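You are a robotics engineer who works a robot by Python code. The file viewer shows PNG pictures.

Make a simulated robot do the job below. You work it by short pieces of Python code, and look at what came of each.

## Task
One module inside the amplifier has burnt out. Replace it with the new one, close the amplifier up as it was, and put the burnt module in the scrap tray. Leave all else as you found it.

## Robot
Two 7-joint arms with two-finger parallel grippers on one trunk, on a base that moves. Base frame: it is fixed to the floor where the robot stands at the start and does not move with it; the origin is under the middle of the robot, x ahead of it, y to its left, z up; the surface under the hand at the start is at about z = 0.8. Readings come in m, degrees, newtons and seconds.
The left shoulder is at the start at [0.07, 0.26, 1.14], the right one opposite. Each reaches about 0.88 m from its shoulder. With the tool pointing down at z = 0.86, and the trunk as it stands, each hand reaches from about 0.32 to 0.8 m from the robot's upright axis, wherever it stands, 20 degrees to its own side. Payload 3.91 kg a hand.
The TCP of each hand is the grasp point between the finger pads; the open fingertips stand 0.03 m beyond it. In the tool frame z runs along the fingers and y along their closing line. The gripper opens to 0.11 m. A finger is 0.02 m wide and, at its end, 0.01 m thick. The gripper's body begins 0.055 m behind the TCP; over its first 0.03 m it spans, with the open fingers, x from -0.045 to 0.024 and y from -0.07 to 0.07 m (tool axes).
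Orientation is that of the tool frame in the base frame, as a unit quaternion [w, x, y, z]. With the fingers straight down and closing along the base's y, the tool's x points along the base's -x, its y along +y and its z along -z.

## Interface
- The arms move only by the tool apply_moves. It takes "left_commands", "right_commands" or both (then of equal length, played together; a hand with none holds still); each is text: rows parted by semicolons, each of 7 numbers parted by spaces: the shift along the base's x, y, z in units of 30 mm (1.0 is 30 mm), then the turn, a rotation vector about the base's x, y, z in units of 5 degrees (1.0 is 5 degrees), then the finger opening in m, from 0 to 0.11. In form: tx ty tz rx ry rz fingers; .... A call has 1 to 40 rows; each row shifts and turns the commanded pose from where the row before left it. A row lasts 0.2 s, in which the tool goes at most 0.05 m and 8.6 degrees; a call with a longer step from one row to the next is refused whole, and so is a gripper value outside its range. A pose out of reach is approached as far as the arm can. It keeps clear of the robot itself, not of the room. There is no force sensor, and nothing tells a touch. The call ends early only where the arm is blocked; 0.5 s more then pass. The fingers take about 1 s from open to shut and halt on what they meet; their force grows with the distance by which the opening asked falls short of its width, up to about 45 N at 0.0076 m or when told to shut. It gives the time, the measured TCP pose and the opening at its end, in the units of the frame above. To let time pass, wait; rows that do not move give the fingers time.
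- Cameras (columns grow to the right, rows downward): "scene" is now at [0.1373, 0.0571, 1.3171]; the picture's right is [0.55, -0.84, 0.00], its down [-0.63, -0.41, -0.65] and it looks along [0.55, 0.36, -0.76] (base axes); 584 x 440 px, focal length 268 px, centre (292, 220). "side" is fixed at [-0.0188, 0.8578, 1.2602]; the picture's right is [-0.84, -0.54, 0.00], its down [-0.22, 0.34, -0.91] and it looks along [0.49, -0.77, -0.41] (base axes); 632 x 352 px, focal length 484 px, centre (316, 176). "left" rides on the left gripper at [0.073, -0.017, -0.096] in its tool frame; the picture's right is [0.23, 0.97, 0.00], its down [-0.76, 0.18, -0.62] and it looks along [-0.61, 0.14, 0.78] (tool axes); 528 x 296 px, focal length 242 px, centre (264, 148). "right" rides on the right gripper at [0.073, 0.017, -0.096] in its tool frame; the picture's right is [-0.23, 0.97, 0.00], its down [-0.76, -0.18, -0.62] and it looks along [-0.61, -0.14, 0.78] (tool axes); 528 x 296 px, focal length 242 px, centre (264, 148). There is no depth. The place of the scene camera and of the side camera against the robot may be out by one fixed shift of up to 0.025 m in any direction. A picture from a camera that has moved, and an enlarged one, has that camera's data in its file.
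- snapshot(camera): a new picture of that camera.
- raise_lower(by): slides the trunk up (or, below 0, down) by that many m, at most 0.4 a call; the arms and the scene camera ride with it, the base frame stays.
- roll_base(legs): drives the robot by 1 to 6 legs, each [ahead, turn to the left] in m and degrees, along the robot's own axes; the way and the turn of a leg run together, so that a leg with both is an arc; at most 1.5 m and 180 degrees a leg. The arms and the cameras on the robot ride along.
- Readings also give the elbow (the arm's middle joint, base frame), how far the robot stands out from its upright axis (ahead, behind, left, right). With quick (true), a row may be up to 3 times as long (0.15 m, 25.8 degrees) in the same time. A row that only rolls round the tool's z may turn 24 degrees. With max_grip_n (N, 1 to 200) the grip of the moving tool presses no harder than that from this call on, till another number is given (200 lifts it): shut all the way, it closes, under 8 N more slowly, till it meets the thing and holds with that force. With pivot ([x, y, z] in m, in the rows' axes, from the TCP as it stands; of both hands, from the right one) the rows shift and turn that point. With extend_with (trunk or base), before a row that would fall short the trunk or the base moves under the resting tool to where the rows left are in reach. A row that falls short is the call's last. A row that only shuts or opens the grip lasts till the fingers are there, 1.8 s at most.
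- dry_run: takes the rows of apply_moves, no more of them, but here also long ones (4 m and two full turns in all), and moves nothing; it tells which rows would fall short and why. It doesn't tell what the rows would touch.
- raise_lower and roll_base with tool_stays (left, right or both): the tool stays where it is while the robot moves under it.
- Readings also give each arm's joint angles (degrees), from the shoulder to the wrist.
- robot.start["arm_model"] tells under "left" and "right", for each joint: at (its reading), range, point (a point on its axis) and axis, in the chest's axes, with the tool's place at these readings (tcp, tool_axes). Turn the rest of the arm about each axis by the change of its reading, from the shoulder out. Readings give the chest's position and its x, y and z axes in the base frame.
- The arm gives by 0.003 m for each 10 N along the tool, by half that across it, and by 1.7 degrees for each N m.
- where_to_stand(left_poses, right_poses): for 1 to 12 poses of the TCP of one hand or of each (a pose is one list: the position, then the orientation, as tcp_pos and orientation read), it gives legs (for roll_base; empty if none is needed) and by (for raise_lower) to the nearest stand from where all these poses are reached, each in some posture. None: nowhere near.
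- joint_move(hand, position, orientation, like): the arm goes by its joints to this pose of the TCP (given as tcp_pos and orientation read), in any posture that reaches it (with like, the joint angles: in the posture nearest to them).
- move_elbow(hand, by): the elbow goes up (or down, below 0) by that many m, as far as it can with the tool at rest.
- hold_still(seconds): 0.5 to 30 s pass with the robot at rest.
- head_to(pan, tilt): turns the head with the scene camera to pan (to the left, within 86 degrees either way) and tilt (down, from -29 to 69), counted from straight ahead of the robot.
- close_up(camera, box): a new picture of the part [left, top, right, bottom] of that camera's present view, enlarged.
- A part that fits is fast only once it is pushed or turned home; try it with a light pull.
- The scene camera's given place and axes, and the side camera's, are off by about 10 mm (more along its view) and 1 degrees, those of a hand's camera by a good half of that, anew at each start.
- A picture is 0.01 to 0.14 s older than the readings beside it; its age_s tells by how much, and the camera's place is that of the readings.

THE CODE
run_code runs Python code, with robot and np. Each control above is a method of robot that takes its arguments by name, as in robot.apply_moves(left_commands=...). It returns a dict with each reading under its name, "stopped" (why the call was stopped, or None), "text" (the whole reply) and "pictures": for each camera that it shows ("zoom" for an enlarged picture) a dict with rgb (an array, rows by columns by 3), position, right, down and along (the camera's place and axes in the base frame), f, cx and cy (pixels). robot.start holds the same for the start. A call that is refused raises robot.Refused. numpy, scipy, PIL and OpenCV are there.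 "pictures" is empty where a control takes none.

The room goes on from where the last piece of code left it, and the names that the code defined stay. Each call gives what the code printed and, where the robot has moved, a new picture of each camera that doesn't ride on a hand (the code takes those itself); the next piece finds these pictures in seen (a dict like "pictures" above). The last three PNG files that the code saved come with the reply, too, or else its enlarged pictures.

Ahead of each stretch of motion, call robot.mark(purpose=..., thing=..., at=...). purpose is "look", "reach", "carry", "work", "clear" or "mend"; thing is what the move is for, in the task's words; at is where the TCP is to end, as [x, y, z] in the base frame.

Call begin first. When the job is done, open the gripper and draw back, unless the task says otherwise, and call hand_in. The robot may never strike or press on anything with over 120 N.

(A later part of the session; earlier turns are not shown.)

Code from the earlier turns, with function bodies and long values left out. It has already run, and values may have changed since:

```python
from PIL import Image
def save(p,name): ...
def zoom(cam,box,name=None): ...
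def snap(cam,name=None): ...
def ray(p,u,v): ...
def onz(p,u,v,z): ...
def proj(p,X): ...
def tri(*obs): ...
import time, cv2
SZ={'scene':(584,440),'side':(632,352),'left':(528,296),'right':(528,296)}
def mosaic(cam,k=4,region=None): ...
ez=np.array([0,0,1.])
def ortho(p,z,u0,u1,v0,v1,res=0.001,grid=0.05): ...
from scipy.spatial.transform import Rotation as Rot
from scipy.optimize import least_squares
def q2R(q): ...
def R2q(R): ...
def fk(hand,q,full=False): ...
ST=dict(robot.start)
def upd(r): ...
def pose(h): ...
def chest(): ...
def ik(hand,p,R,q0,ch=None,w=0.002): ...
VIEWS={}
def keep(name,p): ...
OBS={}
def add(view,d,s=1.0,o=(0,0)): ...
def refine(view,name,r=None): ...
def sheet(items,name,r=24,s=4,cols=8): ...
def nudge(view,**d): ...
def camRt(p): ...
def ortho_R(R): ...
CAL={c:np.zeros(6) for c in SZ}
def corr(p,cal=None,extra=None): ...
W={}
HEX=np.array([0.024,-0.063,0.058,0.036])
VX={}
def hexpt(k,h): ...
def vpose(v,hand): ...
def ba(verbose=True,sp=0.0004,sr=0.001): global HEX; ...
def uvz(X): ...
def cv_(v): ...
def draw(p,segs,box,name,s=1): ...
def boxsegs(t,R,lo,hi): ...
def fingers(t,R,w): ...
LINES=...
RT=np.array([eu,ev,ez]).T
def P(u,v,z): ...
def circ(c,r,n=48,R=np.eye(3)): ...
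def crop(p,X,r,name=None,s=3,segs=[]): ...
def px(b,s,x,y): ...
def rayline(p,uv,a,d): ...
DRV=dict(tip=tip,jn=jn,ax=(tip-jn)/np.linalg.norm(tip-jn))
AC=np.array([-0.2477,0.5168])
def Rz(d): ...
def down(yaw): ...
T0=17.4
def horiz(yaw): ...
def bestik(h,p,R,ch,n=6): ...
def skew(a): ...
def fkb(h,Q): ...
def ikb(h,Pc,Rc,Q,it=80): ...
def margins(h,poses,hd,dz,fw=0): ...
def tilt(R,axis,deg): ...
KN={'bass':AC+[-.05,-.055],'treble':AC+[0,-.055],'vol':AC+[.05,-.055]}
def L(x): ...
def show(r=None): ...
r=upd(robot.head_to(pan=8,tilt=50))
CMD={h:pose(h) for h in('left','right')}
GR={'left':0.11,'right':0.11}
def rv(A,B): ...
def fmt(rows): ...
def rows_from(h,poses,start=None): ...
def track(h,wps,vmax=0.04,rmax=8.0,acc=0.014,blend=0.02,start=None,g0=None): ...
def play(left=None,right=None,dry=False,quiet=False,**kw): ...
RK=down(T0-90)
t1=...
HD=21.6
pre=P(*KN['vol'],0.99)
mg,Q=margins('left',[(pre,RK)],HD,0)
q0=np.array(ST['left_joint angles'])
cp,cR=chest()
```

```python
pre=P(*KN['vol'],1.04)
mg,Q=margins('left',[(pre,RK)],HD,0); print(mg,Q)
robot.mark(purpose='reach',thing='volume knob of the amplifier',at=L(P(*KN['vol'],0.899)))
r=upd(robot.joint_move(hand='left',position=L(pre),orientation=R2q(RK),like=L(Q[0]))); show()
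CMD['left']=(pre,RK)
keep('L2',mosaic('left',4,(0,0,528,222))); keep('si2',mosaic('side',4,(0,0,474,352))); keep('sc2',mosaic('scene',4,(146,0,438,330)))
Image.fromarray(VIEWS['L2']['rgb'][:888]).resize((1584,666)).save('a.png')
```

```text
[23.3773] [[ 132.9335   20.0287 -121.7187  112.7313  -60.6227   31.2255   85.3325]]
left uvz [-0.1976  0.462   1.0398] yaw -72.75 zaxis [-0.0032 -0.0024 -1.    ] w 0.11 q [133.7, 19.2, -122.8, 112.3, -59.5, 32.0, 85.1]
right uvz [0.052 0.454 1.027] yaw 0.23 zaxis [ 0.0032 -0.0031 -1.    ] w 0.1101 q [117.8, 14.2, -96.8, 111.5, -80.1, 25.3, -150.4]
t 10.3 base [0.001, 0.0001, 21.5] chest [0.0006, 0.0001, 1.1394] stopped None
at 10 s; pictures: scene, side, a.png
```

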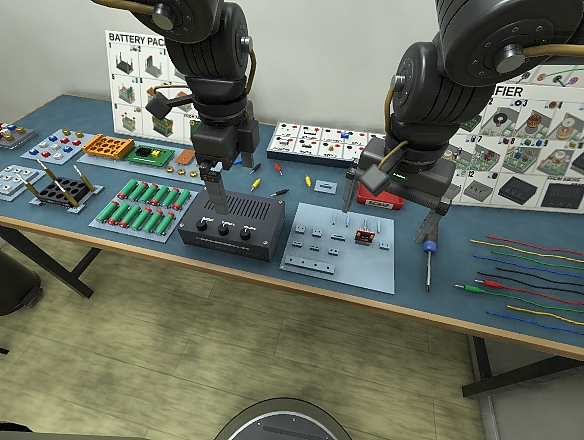

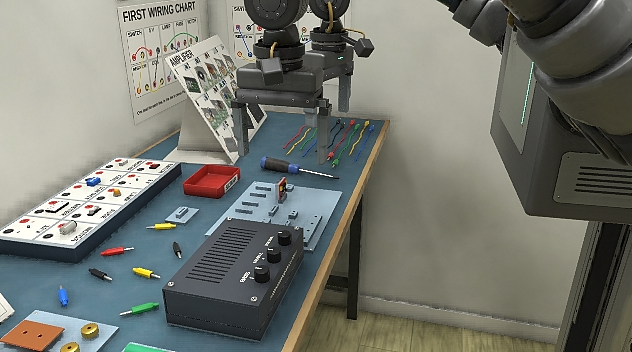

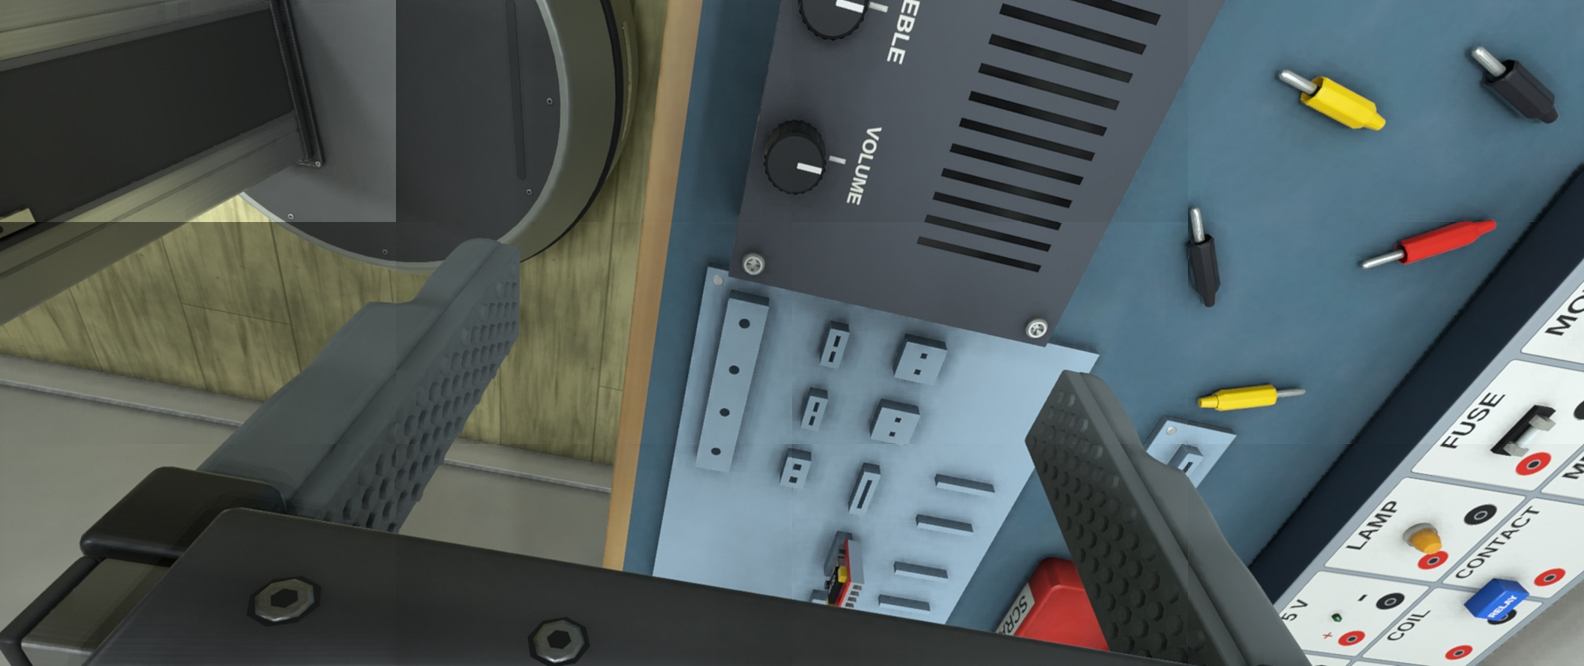

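```python
def blob(p,c,rad,bright=False,search=14):
    g=cv2.cvtColor(p['rgb'],cv2.COLOR_RGB2GRAY); r=int(rad*1.8+search+3); x0,y0=int(c[0])-r,int(c[1])-r
    if x0<0 or y0<0 or x0+2*r+1>g.shape[1] or y0+2*r+1>g.shape[0]: return None
    Pp=g[y0:y0+2*r+1,x0:x0+2*r+1].astype(np.float32); Pp=Pp if bright else -Pp
    D=cv2.GaussianBlur(Pp,(0,0),rad*0.6)-cv2.GaussianBlur(Pp,(0,0),rad*1.4)
    yy,xx=np.mgrid[:2*r+1,:2*r+1]; D[(xx-r)**2+(yy-r)**2>search**2]=-1e9; iy,ix=np.unravel_index(D.argmax(),D.shape)
    dd=np.hypot(xx-ix,yy-iy); hi=np.percentile(Pp[dd<max(1.5,rad*0.4)],70); bg=np.median(Pp[(dd>rad*1.3)&(dd<rad*1.8+2)])
    if hi-bg<35: return None
    n,lab=cv2.connectedComponents(((Pp>(hi+bg)/2)&(dd<rad*1.8+2)).astype(np.uint8)); l=lab[iy,ix]
    if l==0: return None
    m=cv2.dilate((lab==l).astype(np.uint8),np.ones((3,3))); w=np.clip((Pp-bg)/(hi-bg)*2-0.5,0,1)*m
    return np.array([x0+(w*xx).sum()/w.sum()+.5,y0+(w*yy).sum()/w.sum()+.5])
RADS={'h':0.0024,'c':0.0019,'n':0.0019,'p':0.0016,'q':0.0022,'m':0.0028}
def auto(view,names=None,tol=6):
    p=cv_(view); out={}
    for k in (names or [k for k in W if k[0] in RADS]):
        z=(W[k]-p['position'])@p['along']
        if z<0.03: continue
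        c=proj(p,W[k]); rad=RADS[k[0]]*p['f']/z; b=blob(p,c,rad,k[0]=='m',search=int(min(14,max(6,rad*1.6))) if k[0] in 'pq' else 14)
        if b is not None: out[k]=(b,b-c)
    if len(out)>=3:
        med=np.median([e for b,e in out.values()],0); OBS.setdefault(view,{}).update({k:b for k,(b,e) in out.items() if np.linalg.norm(e-med)<tol})
        print(view,'median shift',med,len(OBS[view]),'of',len(out))
for v in('sc1','L1','L2','sc2'): auto(v)
sheet([(v,k,c) for v in('sc1','L1','L2','sc2') for k,c in OBS.get(v,{}).items()],'a.png',20,3,13)
items=[]
for v in('si2','sc2'):
    t,R=vpose(v,'left')
    for i in range(1,5): items.append((v,'L_x%d'%i,proj(cv_(v),t+R@hexpt('L_x%d'%i,HEX))))
for k in('sFR','sBR','rFL','kBL'): items.append(('L2',k,proj(cv_('L2'),W[k])))
sheet(items,'b.png',24,4,6)
```

```text
sc1 median shift [0.4151 0.0775] 18 of 21
L1 median shift [0.3412 0.8425] 6 of 6
L2 median shift [0.3418 3.3439] 11 of 11
sc2 median shift [0.5151 0.0087] 15 of 18
at 10 s; pictures: a.png, b.png
```

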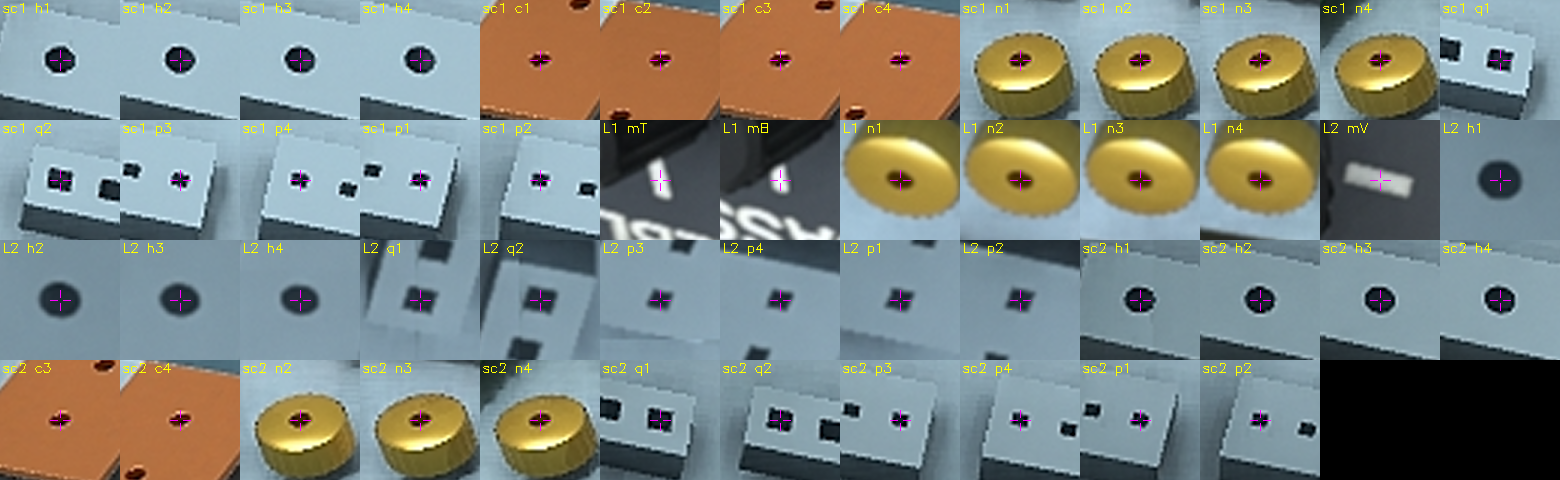

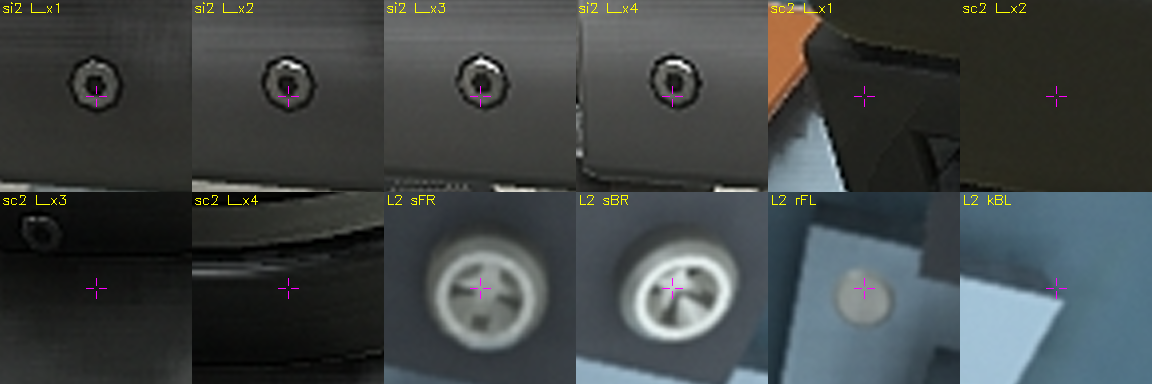

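```python
def addoff(items,offs,s=4):
    for (v,k,c),o in zip(items,offs):
        if o is not None: OBS.setdefault(v,{})[k]=np.array(c)+np.array(o)/s
addoff(items,[(-1,-12),(1,-12),(3,-14),(3,-13),None,None,None,None,(5,10),(6,10),(0,8),(8,13)])
for k in('mT','mB'): OBS['L1'].pop(k)
for v,h in(('L0','left'),('L1','left'),('L2','left'),('R0','right')):
    t,R=vpose(v,h); Rc,tc=camRt(VIEWS[v]); print(v,R.T@(tc-t),np.degrees(Rot.from_matrix(R.T@ortho_R(Rc)).as_rotvec()))
ba()
for v in VX: print(v,VX[v][:3]*1000,np.degrees(VX[v][3:]))
for k in('sFR','sFL','sBR','sBL','mV','mT','mB','h1','h4','kFR','kBR','kBL'): print(k,uvz(W[k]))
```

```text
L0 [ 0.073  -0.0158 -0.0941] [-32.4957 -25.7243  73.7574]
L1 [ 0.0717 -0.0162 -0.0958] [-32.4557 -25.7331  73.8459]
L2 [ 0.0736 -0.0154 -0.0957] [-32.6254 -25.8984  73.6839]
R0 [ 0.0739  0.0165 -0.0959] [-27.5225 -34.5788  98.7974]
scene [ -3.2685 -11.2419 -12.8369] [-0.0243  0.2161 -1.3711] sd [0.79 0.87 0.63]
side [ -5.5947 -14.1739   0.3194] [ 0.202   0.3932 -0.0026] sd [0.62 0.63 0.9 ]
left [-1.9036  2.0815 -6.5131] [ 0.8162  0.1214 -0.5864] sd [0.17 0.37 0.45]
right [ 3.3836 -5.5751  7.7639] [ 0.3398  0.8319 -0.1413] sd [0.2  0.38 0.43]
hex [ 0.0237 -0.064   0.0458  0.0252] rms 0.5644459917505585
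[('si2', 'L_x1', [0.6, 2.6]), ('si2', 'L_x2', [0.3, 2.5]), ('si2', 'L_x3', [0.3, 2.7]), ('si2', 'L_x4', [0.4, 2.3])]
L0 [ 0.0426  0.1089 -0.222 ] [-0.0379  0.0195  0.0335]
R0 [ 0.0681  0.0083 -0.1569] [0.003  0.0129 0.0034]
sc0 [ 0.07    0.0069 -0.0351] [0.0004 0.0095 0.0032]
sc1 [-0.0083 -0.0015 -0.0187] [ 0.003  -0.003  -0.0025]
L1 [0.0127 0.0422 0.0058] [-0.0087  0.0033 -0.0021]
L2 [-0.174  -0.2581  0.6053] [ 0.064  -0.0239 -0.0292]
sc2 [-0.0637 -0.0121  0.0464] [-0.0035 -0.0058 -0.0043]
sFR [-0.1521  0.4557  0.8698]
sFL [-0.3434  0.4556  0.87  ]
sBR [-0.152   0.5775  0.8695]
sBL [-0.3436  0.5773  0.8702]
mV [-0.1979  0.4779  0.8658]
mT [-0.2475  0.478   0.8656]
mB [-0.2974  0.4779  0.8657]
h1 [-0.097   0.4601  0.8165]
h4 [-0.0132  0.4602  0.8165]
kFR [0.1315 0.4375 0.8068]
kBR [0.131  0.6471 0.8067]
kBL [-0.1184  0.6468  0.8065]
at 10 s; pictures: none, as the robot has not moved
```

```python
AC=np.mean([uvz(W[k]) for k in('sFR','sFL','sBR','sBL')],0)[:2]
KN={'bass':AC+[-.05,-.055],'treble':AC+[0,-.055],'vol':AC+[.05,-.055]}
def hold(h,g=None,n=1): return [(CMD[h][0].copy(),CMD[h][1].copy(),GR[h] if g is None else g)]*n
def grip(h,g,**kw): return play(**{h:hold(h,g)},**kw)
ZK=0.899
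play(left=track('left',[dict(p=P(*KN['vol'],ZK+0.03),g=0.04),dict(p=P(*KN['vol'],ZK),v=0.012)]))
grip('left',0.0,max_grip_n=30)
keep('Lk0',mosaic('left',4,(132,74,396,222)))
robot.mark(purpose='work',thing='volume knob: pull it off its shaft',at=L(P(*KN['vol'],ZK+0.03)))
play(left=track('left',[dict(p=P(*KN['vol'],ZK+0.03),v=0.006)]))
keep('Lk1',mosaic('left',4,(132,74,396,222)))
Image.fromarray(np.hstack([VIEWS[v]['rgb'][296:888,700:1400] for v in('Lk0','Lk1')])).save('a.png')
zoom('side',[220,200,325,259],'b.png');
```

```text
left 8 rows; uvz [-0.1971  0.4611  0.8989] err mm [ 0.6 -0.5 -0.1] deg [ 0.02  0.16 -0.15] w 0.041 q [116.4, 18.1, -126.1, 114.5, -55.7, 12.1, 87.5] t 12.3
left 1 rows; uvz [-0.1969  0.461   0.8987] err mm [ 0.9 -0.6 -0.3] deg [ 0.02  0.16 -0.15] w 0.0211 q [116.4, 18.1, -126.2, 114.5, -55.6, 12.1, 87.5] t 14.1
left 6 rows; uvz [-0.1978  0.4616  0.9301] err mm [-0.   0.   1.1] deg [ 0.02  0.16 -0.15] w 0.0211 q [119.9, 18.9, -124.3, 115.0, -57.4, 15.9, 87.6] t 15.8
at 16 s; pictures: scene, side, a.png, b.png
```

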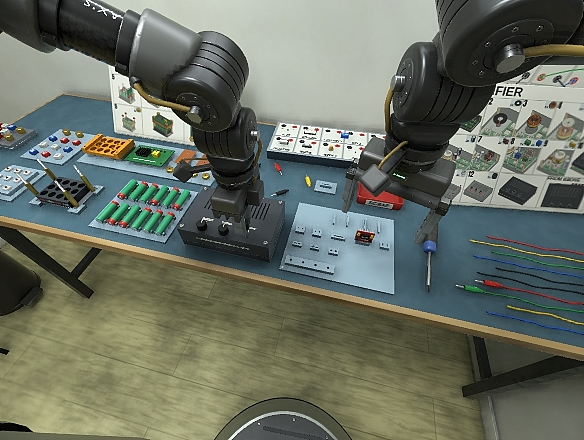

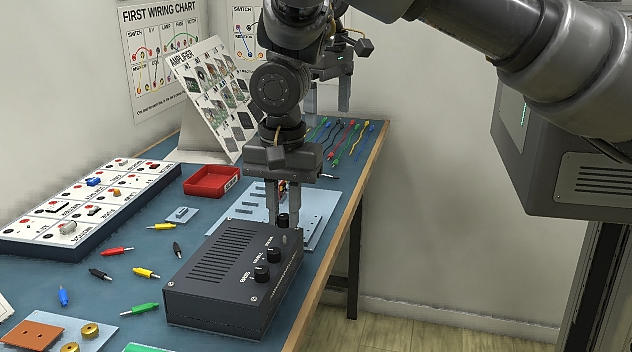

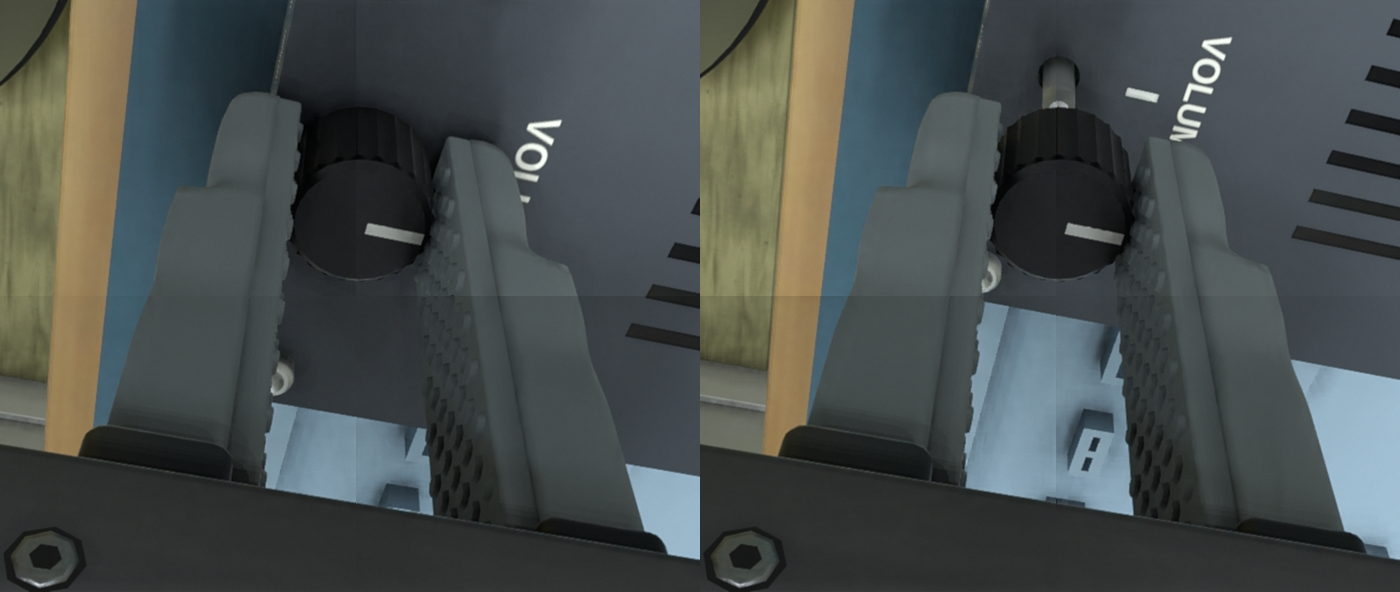

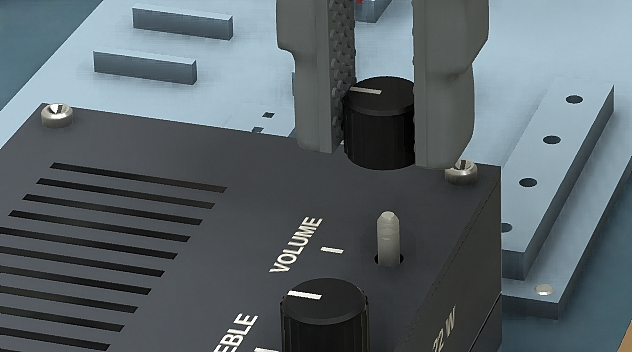

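```python
PK={'vol':np.array([-.040,.612]),'treble':np.array([-.072,.612]),'bass':np.array([-.104,.612])}
ZP=0.8390
def park_knob(k,lab):
    robot.mark(purpose='carry',thing=lab+' knob: stand it on the mat',at=L(P(*PK[k],ZP)))
    play(left=track('left',[dict(p=P(*PK[k],0.925)),dict(p=P(*PK[k],ZP+0.012)),dict(p=P(*PK[k],ZP),v=0.005)],blend=0.018))
park_knob('vol','volume')
keep('Lk2',mosaic('left',4,(132,74,396,222)))
robot.mark(purpose='clear',thing='volume knob',at=L(P(*PK['vol'],0.925)))
grip('left',0.036)
keep('Lk3',mosaic('left',4,(132,74,396,222)))
Image.fromarray(np.hstack([VIEWS[v]['rgb'][296:888,700:1400] for v in('Lk2','Lk3')])).save('a.png')
```

```text
left 12 rows; uvz [-0.0392  0.6127  0.8401] err mm [0.8 0.7 1.1] deg [ 0.02  0.16 -0.15] w 0.0211 q [98.7, -14.1, -127.4, 51.2, -62.6, 30.4, 65.5] t 18.6
left 1 rows; uvz [-0.0396  0.6115  0.841 ] err mm [ 0.4 -0.5  2. ] deg [ 0.12  0.23 -0.15] w 0.0362 q [98.7, -14.1, -127.3, 51.4, -62.6, 30.3, 65.6] t 19.1
at 19 s; pictures: scene, side, a.png
```

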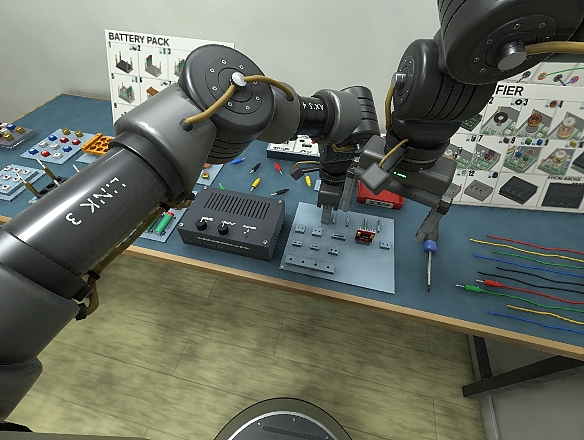

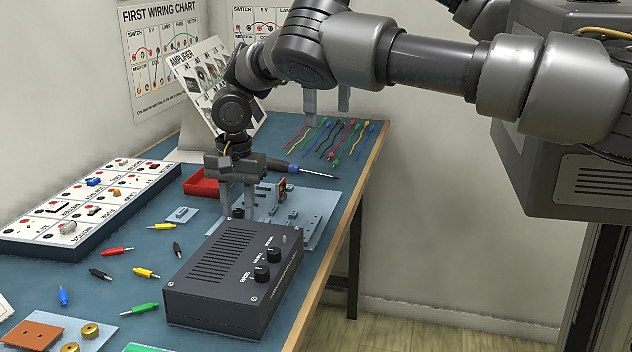

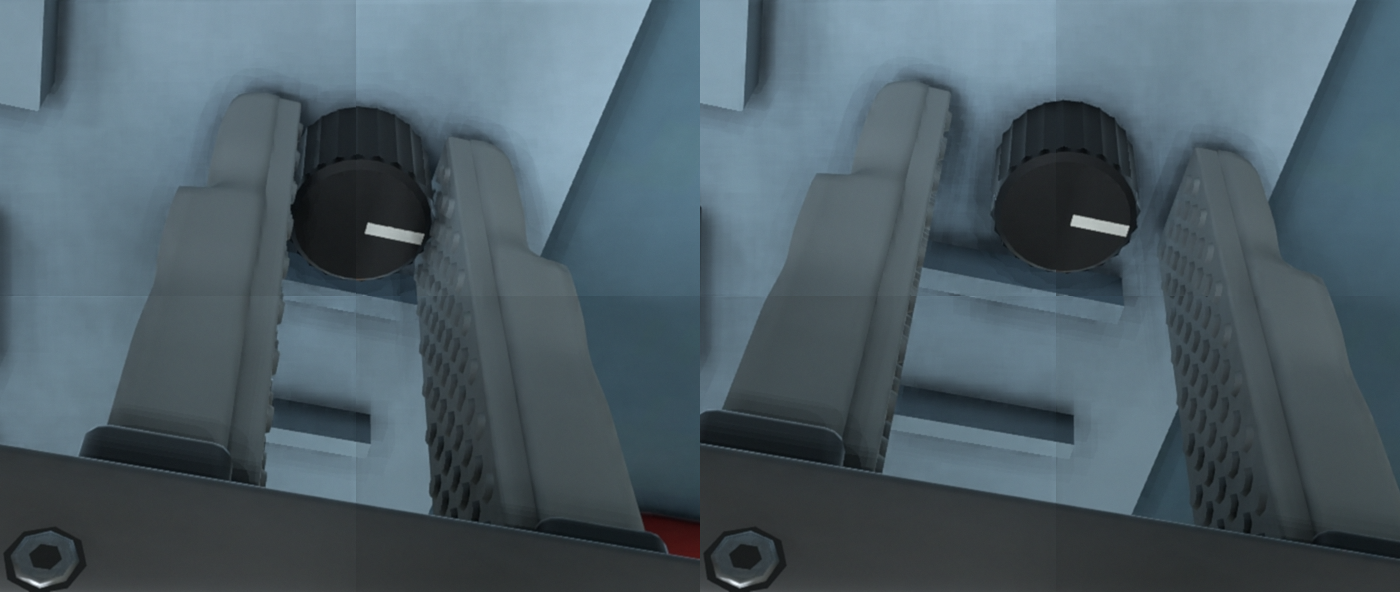

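```python
ZP=0.8380
def pull_knob(k,lab,frm):
    robot.mark(purpose='reach',thing=lab+' knob of the amplifier',at=L(P(*KN[k],ZK)))
    play(left=track('left',[dict(p=P(*PK[frm],0.932)),dict(p=P(*KN[k],0.932)),dict(p=P(*KN[k],ZK),v=0.012)],blend=0.014))
    grip('left',0.0,max_grip_n=30)
    keep('Lg_'+k,mosaic('left',4,(132,74,396,222)))
    robot.mark(purpose='work',thing=lab+' knob: pull it off its shaft',at=L(P(*KN[k],ZK+0.028)))
    play(left=track('left',[dict(p=P(*KN[k],ZK+0.028),v=0.007)]))
    keep('Lp_'+k,mosaic('left',4,(132,74,396,222)))
pull_knob('treble','treble','vol')
assert ST['left_grip_width']>0.018
park_knob('treble','treble')
robot.mark(purpose='clear',thing='treble knob',at=L(P(*PK['treble'],0.93)))
grip('left',0.036)
keep('Lr_treble',mosaic('left',4,(132,74,396,222)))
Image.fromarray(np.hstack([VIEWS[v]['rgb'][296:888,800:1300] for v in('Lg_treble','Lp_treble','Lr_treble')])).save('a.png')
```

```text
left 14 rows; uvz [-0.2483  0.4627  0.8986] err mm [-0.5  1.2 -0.4] deg [-0.09 -0.07 -0.15] w 0.0362 q [110.9, 28.7, -117.1, 114.8, -67.5, 9.8, 79.2] t 23.0
left 1 rows; uvz [-0.2484  0.4623  0.8982] err mm [-0.6  0.8 -0.8] deg [-0.16  0.02 -0.15] w 0.0213 q [110.9, 28.7, -117.1, 114.8, -67.5, 9.8, 79.1] t 24.2
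left 5 rows; uvz [-0.2477  0.4624  0.9263] err mm [ 0.   0.9 -0.7] deg [-0.16  0.02 -0.15] w 0.0213 q [113.9, 29.1, -115.5, 115.2, -69.3, 13.3, 79.2] t 25.7
left 13 rows; uvz [-0.0719  0.6111  0.8384] err mm [ 0.1 -0.9  0.4] deg [-0.16  0.02 -0.15] w 0.0213 q [98.0, -8.7, -123.7, 55.4, -64.4, 25.9, 63.0] t 28.7
left 1 rows; uvz [-0.0719  0.6113  0.8381] err mm [ 0.1 -0.7  0.1] deg [-0.09 -0.07 -0.15] w 0.0359 q [98.0, -8.7, -123.7, 55.4, -64.4, 25.8, 63.0] t 29.4
at 29 s; pictures: scene, side, a.png
```

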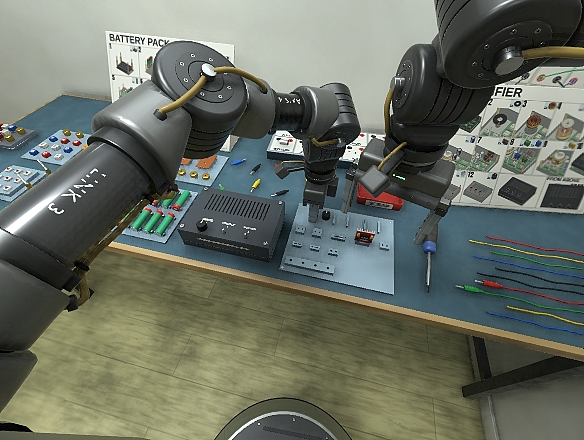

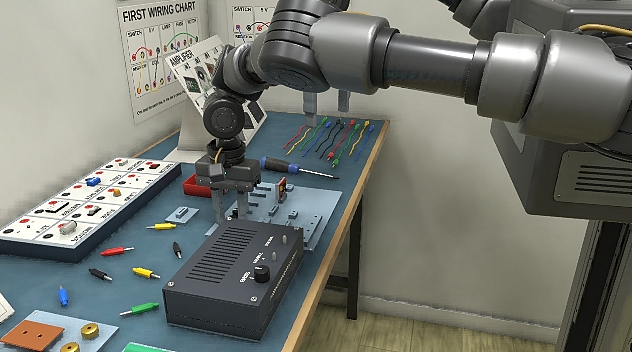

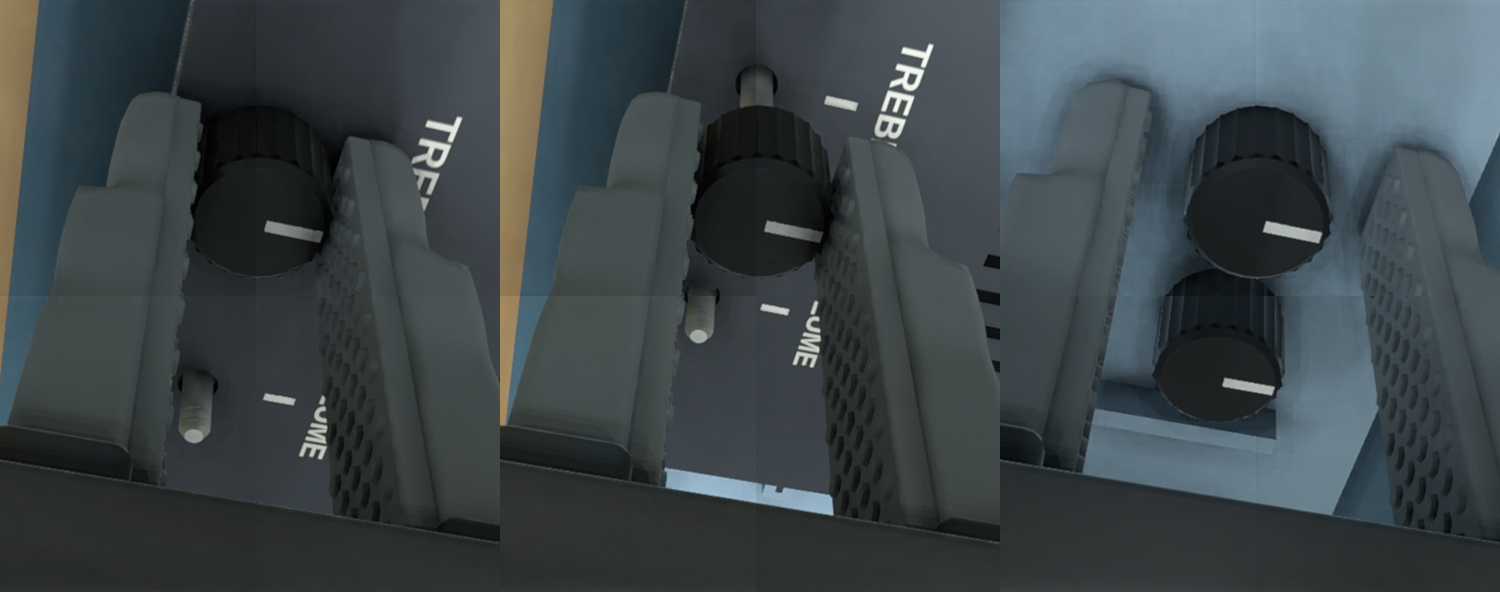

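```python
pull_knob('bass','bass','treble')
assert ST['left_grip_width']>0.018
park_knob('bass','bass')
robot.mark(purpose='clear',thing='bass knob',at=L(P(*PK['bass'],0.93)))
grip('left',0.036)
keep('Lr_bass',mosaic('left',4,(132,74,396,222)))
Image.fromarray(np.hstack([VIEWS[v]['rgb'][296:888,800:1300] for v in('Lg_bass','Lp_bass','Lr_bass')])).save('a.png')
```

```text
left 14 rows; uvz [-0.2978  0.461   0.8984] err mm [ 0.  -0.5 -0.6] deg [-0.16  0.02 -0.25] w 0.0359 q [111.9, 35.4, -119.2, 114.7, -68.3, 9.6, 72.0] t 32.7
left 1 rows; uvz [-0.2979  0.4616  0.8982] err mm [-0.1  0.1 -0.8] deg [-0.16  0.02 -0.25] w 0.0211 q [111.8, 35.3, -119.2, 114.5, -68.3, 9.6, 71.8] t 33.7
left 5 rows; uvz [-0.2972  0.4615  0.9269] err mm [ 0.6 -0.  -0.1] deg [-0.16  0.02 -0.25] w 0.0211 q [114.9, 35.6, -117.6, 115.0, -70.4, 13.1, 72.1] t 35.2
left 13 rows; uvz [-0.1038  0.6127  0.8385] err mm [0.2 0.7 0.5] deg [-0.07  0.09 -0.15] w 0.0211 q [98.6, -4.0, -123.0, 59.7, -64.4, 24.0, 62.0] t 38.1
left 1 rows; uvz [-0.1039  0.6128  0.8382] err mm [0.1 0.8 0.2] deg [ 0.09  0.07 -0.15] w 0.036 q [98.6, -4.1, -123.0, 59.6, -64.4, 24.0, 62.0] t 38.9
at 39 s; pictures: scene, side, a.png
```

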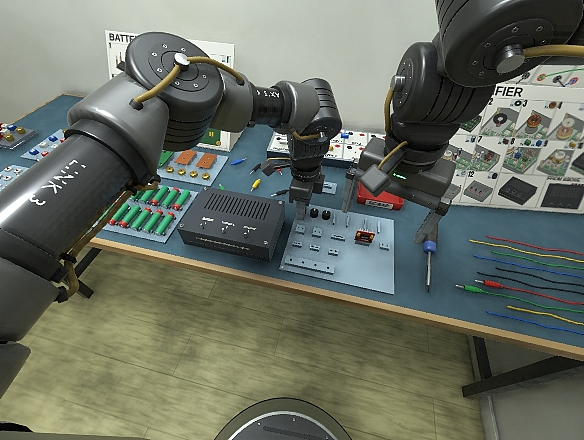

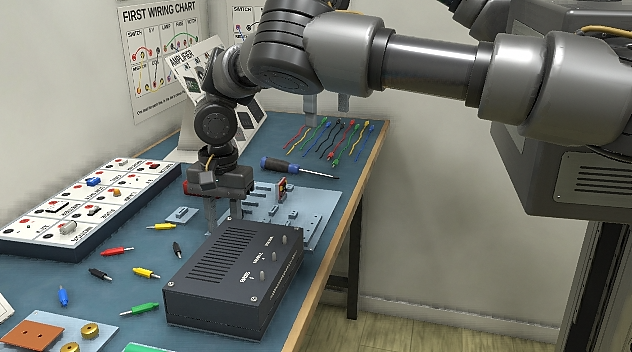

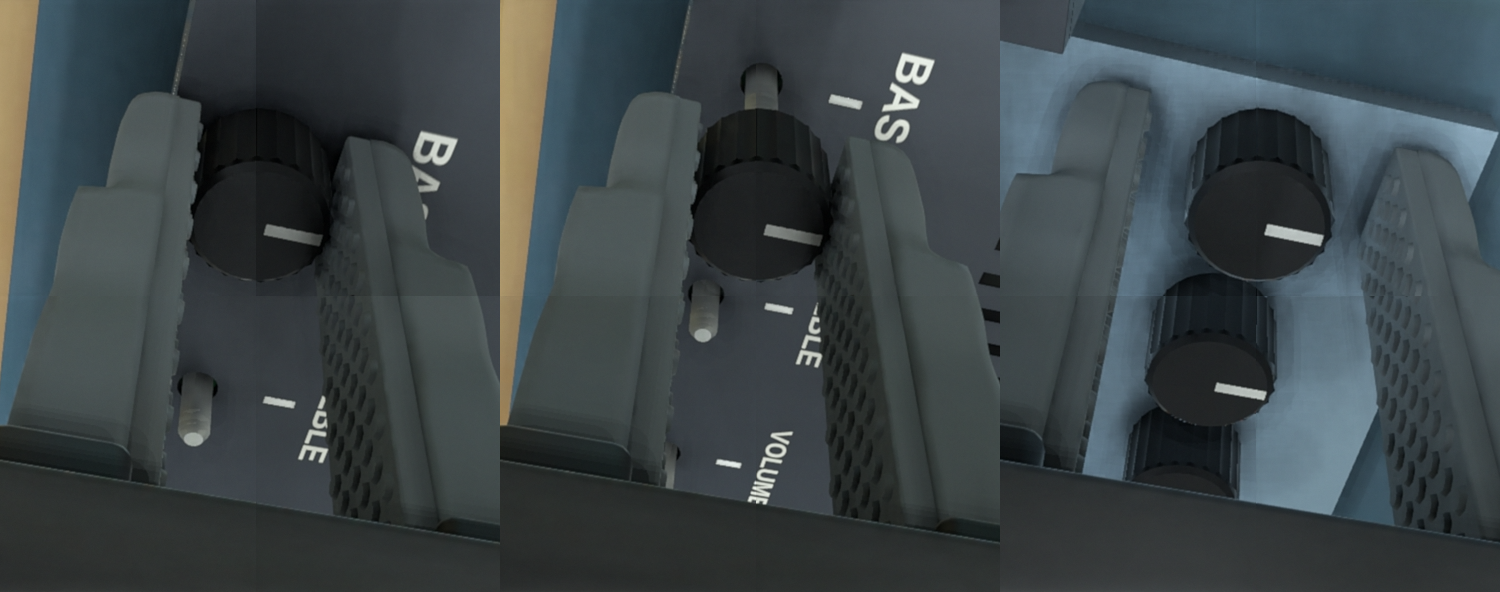

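```python
aD=RT@np.array([-0.089,-0.994,-0.066]); aD/=np.linalg.norm(aD)
JN=DRV['jn']+np.array([0,0,0.0001])
SG=-0.018; OFFZ=0.0215
xr=-aD; zr=-ez-(-ez@xr)*xr; zr/=np.linalg.norm(zr); RPICK=np.array([xr,np.cross(zr,xr),zr]).T
PPICK=JN+SG*aD-OFFZ*zr; print(uvz(PPICK))
PSI=80; RH=horiz(PSI); HO=P(-0.03,0.50,1.065)   # left TCP at hand-over
SL=-0.070
PH=HO+np.array([0,0,SL-SG])-OFFZ*RH[:,2]; RLH=down(PSI-180)
print(margins('right',[(PPICK,RPICK),(PH,RH),(PH-0.15*RH[:,2],RH)],HD,0))
print(margins('left',[(HO,RLH)],HD,0))
CMD['right']=pose('right')
r0=np.degrees(rv(CMD['right'][1],RPICK)); print(r0)
tr=track('right',[dict(p=PPICK-0.075*zr,R=RPICK,g=0.05)],rmax=8.4)
tl=track('left',[dict(p=P(*PK['bass'],0.92)),dict(p=HO,R=RLH,g=0.06)],vmax=0.02)
print(len(tr),len(tl))
play(left=tl,right=tr,dry=True);
```

```text
[0.2125 0.578  0.8346]
(array([22.4186, 14.0662, -0.1091]), array([[ 102.9045,   28.3583, -122.8255,   95.4402,  -61.5814,    5.2024,
         -14.6264],
       [  36.6587,   32.8625,  -45.1218,  129.9338,  -21.3596,  -26.1139,
        -119.6446],
       [  28.4914,   64.8493,  -49.9047,  144.1091,   -1.5763,  -12.4279,
        -118.303 ]]))
(array([18.5327]), array([[ 131.5751,   -4.4673, -118.1177,   88.2626,  -59.2358,   42.3397,
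          62.3816]]))
[   5.4081    0.2482 -167.7576]
23 15
23 rows: every row is in reach
at 39 s; pictures: scene, side
```

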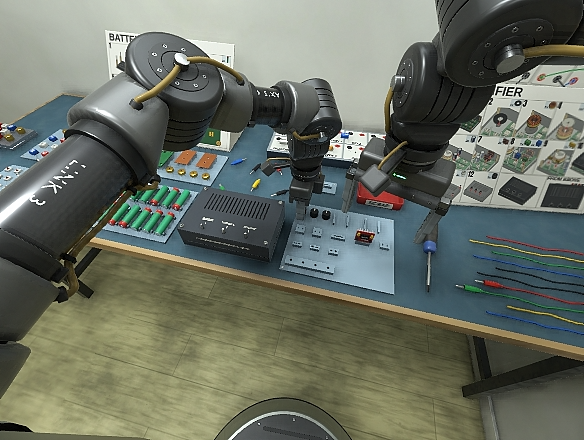

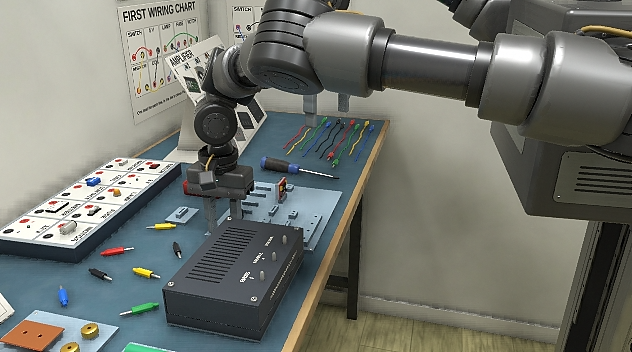

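```python
HO=P(-0.08,0.52,1.065); PH=HO+np.array([0,0,SL-SG])-OFFZ*RH[:,2]
print(margins('right',[(PH,RH),(PH-0.12*RH[:,2],RH)],HD,0)[0],margins('left',[(HO,RLH)],HD,0)[0])
tl=track('left',[dict(p=P(*PK['bass'],0.92)),dict(p=HO,R=RLH,g=0.06)],vmax=0.0125)
print(len(tl))
robot.mark(purpose='reach',thing='screwdriver',at=L(PPICK))
play(left=tl,right=tr)
keep('R3',mosaic('right',4,(0,0,528,222))); keep('L3',mosaic('left',4,(0,0,528,222))); keep('si3',mosaic('side',4,(158,0,474,352)))
S=[(JN+0.102*aD,JN-0.104*aD)]+fingers(PPICK,RPICK,0.05)
draw(cv_('R3'),S,(300,0,1800,888),'a.png',1)
auto('R3');auto('L3')
```

```text
[21.1122  5.6582] [23.5699]
21
left 23 rows; uvz [-0.0798  0.5201  1.0659] err mm [0.2 0.1 0.9] deg [ 0.15 -0.06  0.18] w 0.0589 q [126.7, 2.0, -112.7, 86.4, -71.2, 37.8, 51.6] t 44.2
right 23 rows; uvz [0.2113 0.5736 0.9101] err mm [-0.7  0.5  0.7] deg [-0.01 -0.17 -0.12] w 0.0539 q [109.0, 30.9, -115.6, 99.0, -71.4, 9.9, -13.5] t 44.2
R3 median shift [13.0372  3.5612] 8 of 8
L3 median shift [-2.4158  2.6734] 10 of 10
at 44 s; pictures: scene, side, a.png
```

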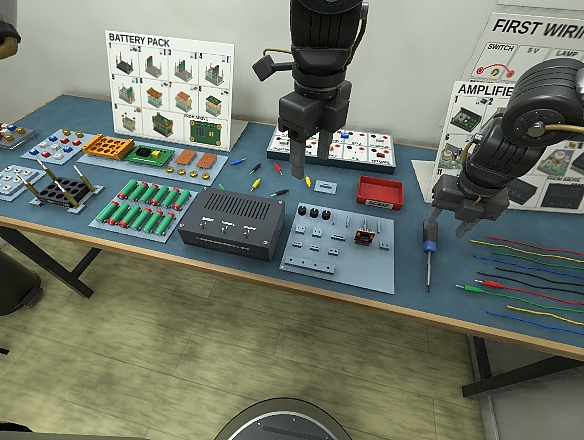

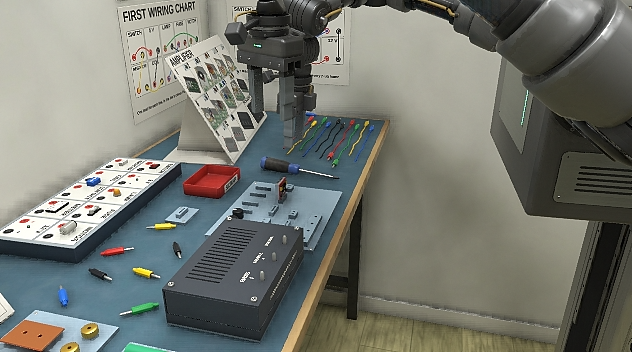

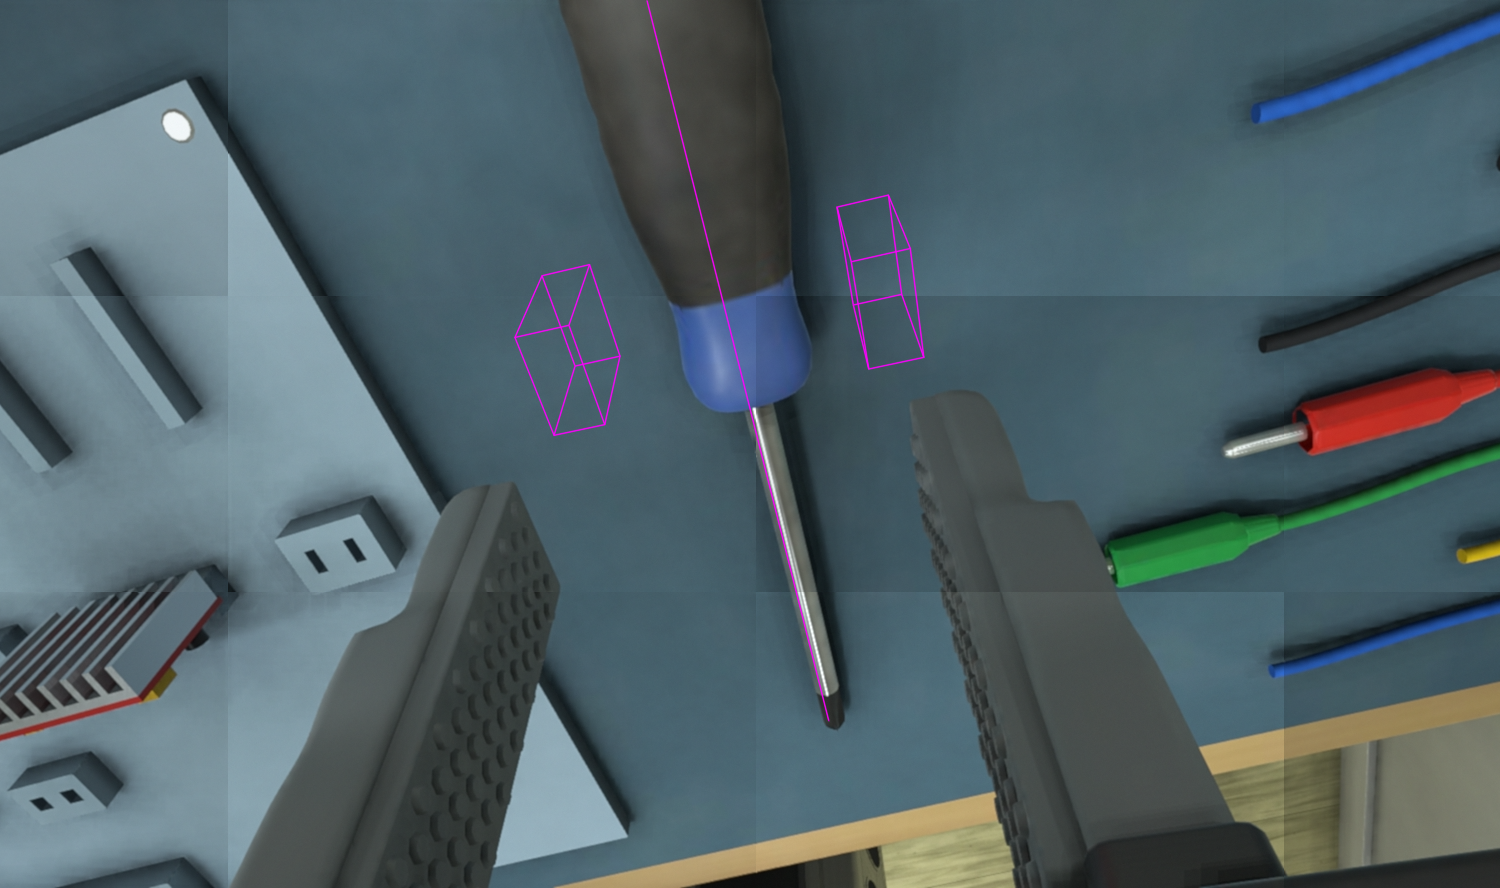

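```python
add('R3',dict(kBR=(187,80),rBR=(177,125),kFR=(627,836)),1,(300,0))
TX={}
def ba(verbose=True,sp=0.0005,sr=0.001):
    global HEX
    cnt={}
    for v in OBS:
        for k in OBS[v]:
            if k[:2] not in('L_','R_'): cnt.setdefault(k,[]).append(v)
    names=[k for k in cnt if len(cnt[k])>1]; cams=list(SZ); vs=[v for v in OBS if VIEWS[v]['cam']!='side']
    tk=sorted({(VIEWS[v]['state']['t'],'left' if k[0]=='L' else 'right') for v in OBS for k in OBS[v] if k[:2] in('L_','R_') and VIEWS[v]['cam'] in('side','scene')})
    for k in names:
        if k not in W: W[k]=tri(*[(corr(VIEWS[v]),*OBS[v][k]) for v in cnt[k]])[0]
    x0=np.r_[np.concatenate([CAL[c] for c in cams]),HEX,np.concatenate([VX.get(v,np.zeros(6)) for v in vs]),np.concatenate([W[k] for k in names]),np.concatenate([TX.get(k,np.zeros(3)) for k in tk])]
    lite={v:{a:b for a,b in VIEWS[v].items() if a not in('rgb','state')} for v in OBS}; TT={v:VIEWS[v]['state']['t'] for v in OBS}
    TP={(v,h):vpose(v,h) for v in OBS for h in('left','right')}
    MOUNT={h:(np.array([0.073,-0.0165 if h=='left' else 0.0165,-0.0957]),) for h in('left','right')}
    o1=28+6*len(vs); o2=o1+3*len(names)
    def f(x,lab=None):
        cal={c:x[6*i:6*i+6] for i,c in enumerate(cams)}; hx=x[24:28]; ex={v:x[28+6*i:34+6*i] for i,v in enumerate(vs)}
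        Xd=dict(zip(names,x[o1:o2].reshape(-1,3))); tx=dict(zip(tk,x[o2:].reshape(-1,3))); r=[]
        for v in OBS:
            p=lite[v]; c=corr(p,cal[p['cam']],ex.get(v))
            for k,uv in OBS[v].items():
                if k[:2] in('L_','R_'):
                    h='left' if k[0]=='L' else 'right'
                    if p['cam']==h: e=proj(toolcam(h,p['k'],cal[h]),hexpt(k,hx))-uv; s=4.0
                    else:
                        t,R=TP[v,h]; e=proj(c,t+tx.get((TT[v],h),0)+R@hexpt(k,hx))-uv; s=1.0
                elif k in Xd: e=proj(c,Xd[k])-uv; s=0.6
                else: continue
                s*=p['k']/4; r.append(e/s)
                if lab is not None: lab.append((v,k,e))
        for v,h,uv,p0,d in LINES:
            p=lite[v]
            if p['cam']==h: c=toolcam(h,p['k'],cal[h]); t,R=np.zeros(3),np.eye(3)
            else: c=corr(p,cal[p['cam']],ex.get(v)); t,R=TP[v,h]; t=t+tx.get((TT[v],h),0)
            a=proj(c,t+R@np.array(p0)); b=proj(c,t+R@(np.array(p0)+0.005*np.array(d))); n=(b-a)/np.linalg.norm(b-a); e=n[0]*(uv[1]-a[1])-n[1]*(uv[0]-a[0])
            r.append([e/(4.0 if p['cam']==h else 1.5)])
            if lab is not None: lab.append((v,'line',np.array([e,0])))
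        for c in cams:
            s=(0.005,0.009) if c in('left','right') else (0.016,0.018)
            r.append(cal[c][:3]/s[0]); r.append(cal[c][3:]/s[1])
        r.append((hx-[0.024,-0.063,0.058,0.036])/[0.001,0.02,0.02,0.02]); r.append(x[o2:]/0.0005)
        for v in vs: r.append(ex[v][:3]/sp); r.append(ex[v][3:]/sr)
        return np.concatenate(r)
    s=least_squares(f,x0,x_scale=0.001,loss='soft_l1',f_scale=2.5,max_nfev=25); x=s.x
    for i,c in enumerate(cams): CAL[c]=x[6*i:6*i+6].copy()
    HEX=x[24:28].copy()
    for i,v in enumerate(vs): VX[v]=x[28+6*i:34+6*i].copy()
    for k,X in zip(names,x[o1:o2].reshape(-1,3)): W[k]=X.copy()
    for k,X in zip(tk,x[o2:].reshape(-1,3)): TX[k]=X.copy()
    lab=[]; f(x,lab); sd=np.sqrt(np.diag(np.linalg.inv(s.jac.T@s.jac)))
    if verbose:
        for i,c in enumerate(cams): print(c,CAL[c][:3]*1000,np.degrees(CAL[c][3:]),'sd',np.round(sd[6*i:6*i+3]*1000,2))
        print('hex',HEX,'rms',np.sqrt(np.mean([e@e for _,_,e in lab])))
        print([(v,k,np.round(e,1).tolist()) for v,k,e in lab if np.linalg.norm(e)>2])
# nominal mount of the hand cameras in the tool frame, averaged over all kept views
NOM={}
def renom():
    for h in('left','right'):
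        T=[];Rr=[]
        for v,p in VIEWS.items():
            if p['cam']==h:
                t,R=vpose(v,h); Rc,tc=camRt(p); T.append(R.T@(tc-t)); Rr.append(R.T@ortho_R(Rc))
        NOM[h]=(np.mean(T,0),ortho_R(np.mean(Rr,0))); print(h,len(T),NOM[h][0],np.std(T,0))
renom()
NOM['right']=(NOM['left'][0]*[1,-1,1],np.diag([1,-1,1])@NOM['left'][1]@np.diag([-1,1,1])); print(NOM)
def toolcam(h,k=4,cal=None,rgb=None):
    t,R=NOM[h]; p=dict(cam=h,position=t,right=R[:,0],down=R[:,1],along=R[:,2],f=242.2*k,cx=264.*k,cy=148.*k,rgb=rgb,k=k); return corr(p,cal)
t_=time.time(); ba(); print(time.time()-t_)
for v in VX: print(v,VX[v][:3]*1000,np.degrees(VX[v][3:]))
print(TX)
for k in('sFR','sFL','sBR','sBL','mV','mT','mB','h1','h4','kFR','kBR','kBL'): print(k,uvz(W[k]))
si,R0,sc,R3=cv_('si0'),cv_('R0'),cv_('sc0'),cv_('R3')
b1=[983,607];b2=[668,404];b3=[1634,847]
tip,e1=tri((si,*px(b1,4,1500,428)),(R0,670.5,398),(sc,1719.5,1203),(R3,1135.5,727)); 
jn,e2=tri((si,*px(b1,4,860,295)),(R0,*px(b2,3,477,627)),(sc,*px(b3,4,401,780)))
print(uvz(tip),e1,uvz(jn),e2,uvz(JN))
for xy in[(566,20),(770,20),(608,150),(788,150),(682,355),(811,355),(753,440),(782,440),(812,680),(836,680)]: print(xy,rayline(R3,(300.5+xy[0],xy[1]+.5),jn,aD))
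```

```text
left 14 [ 0.0725 -0.0161 -0.0957] [0.0006 0.0008 0.0008]
right 2 [ 0.0724  0.0169 -0.0961] [0.0015 0.0004 0.0002]
{'left': (array([ 0.0725, -0.0161, -0.0957]), array([[ 0.2278, -0.7618, -0.6065],
       [ 0.9737,  0.1777,  0.1425],
       [-0.0008, -0.623 ,  0.7822]])), 'right': (array([ 0.0725,  0.0161, -0.0957]), array([[-0.2278, -0.7618, -0.6065],
       [ 0.9737, -0.1777, -0.1425],
       [ 0.0008, -0.623 ,  0.7822]]))}
scene [ -4.5591 -11.1722 -13.0247] [-0.1149  0.3669 -1.3304] sd [0.83 0.84 0.72]
side [ -6.8836 -13.2593   0.4058] [ 0.2254  0.5171 -0.0575] sd [0.81 0.83 0.97]
left [-1.344   0.7082 -5.1828] [ 0.7711 -0.0029 -0.5388] sd [0.17 0.39 0.45]
right [ 3.7477 -6.414   7.1858] [ 0.3712  0.6472 -0.0821] sd [0.19 0.38 0.43]
hex [ 0.0234 -0.0636  0.0458  0.0252] rms 0.40349376561108985
[('L0', 'L_x4', [0.4, -2.2])]
4.415421485900879
L0 [-0.1797  0.5433 -0.552 ] [-0.007   0.0092  0.0072]
R0 [-0.2259  0.2006  0.2529] [-0.0212 -0.0088 -0.0351]
sc0 [ 0.0808  0.015  -0.0752] [-0.0007  0.0068  0.0058]
sc1 [-0.0117 -0.0096 -0.0028] [ 0.0032 -0.0016 -0.0037]
L1 [0.0486 0.0706 0.0279] [-0.0087  0.0078 -0.0042]
L2 [-0.5992  0.1564  0.2427] [ 0.0102 -0.0301 -0.0296]
sc2 [-0.0735 -0.016   0.0659] [-0.0029 -0.0041 -0.0058]
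R3 [-0.8168 -0.079   0.1418] [0.0244 0.0008 0.037 ]
L3 [ 0.285   0.0379 -0.062 ] [0.0005 0.0079 0.0319]
{(0.0, 'left'): array([-0.0001,  0.0005, -0.0007]), (0.0, 'right'): array([-0.0005, -0.0003, -0.0002]), (10.3, 'left'): array([0.0002, 0.    , 0.0003])}
sFR [-0.1518  0.4553  0.869 ]
sFL [-0.3432  0.4555  0.869 ]
sBR [-0.1514  0.5771  0.8685]
sBL [-0.3431  0.5772  0.869 ]
mV [-0.1976  0.4775  0.8649]
mT [-0.2473  0.4776  0.8648]
mB [-0.2972  0.4776  0.8648]
h1 [-0.0966  0.4595  0.8157]
h4 [-0.0127  0.4595  0.8157]
kFR [0.1322 0.4366 0.8058]
kBR [0.1324 0.6462 0.8056]
kBL [-0.1175  0.6464  0.8053]
[0.2022 0.4589 0.8048] [0.0002, 0.0003, 0.0001, 0.0002] [0.2121 0.5603 0.8108] [0.0003, 0.0002, 0.0002] [0.211  0.5615 0.8119]
(566, 20) (np.float64(-0.0728), np.float64(0.0153))
(770, 20) (np.float64(-0.065), np.float64(-0.0173))
(608, 150) (np.float64(-0.0523), np.float64(0.0149))
(788, 150) (np.float64(-0.0445), np.float64(-0.0162))
(682, 355) (np.float64(-0.012), np.float64(0.0125))
(811, 355) (np.float64(-0.005), np.float64(-0.0129))
(753, 440) (np.float64(0.0111), np.float64(0.003))
(782, 440) (np.float64(0.0128), np.float64(-0.0031))
(812, 680) (np.float64(0.0837), np.float64(0.0038))
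(836, 680) (np.float64(0.0858), np.float64(-0.0023))
at 44 s; pictures: none, as the robot has not moved
```

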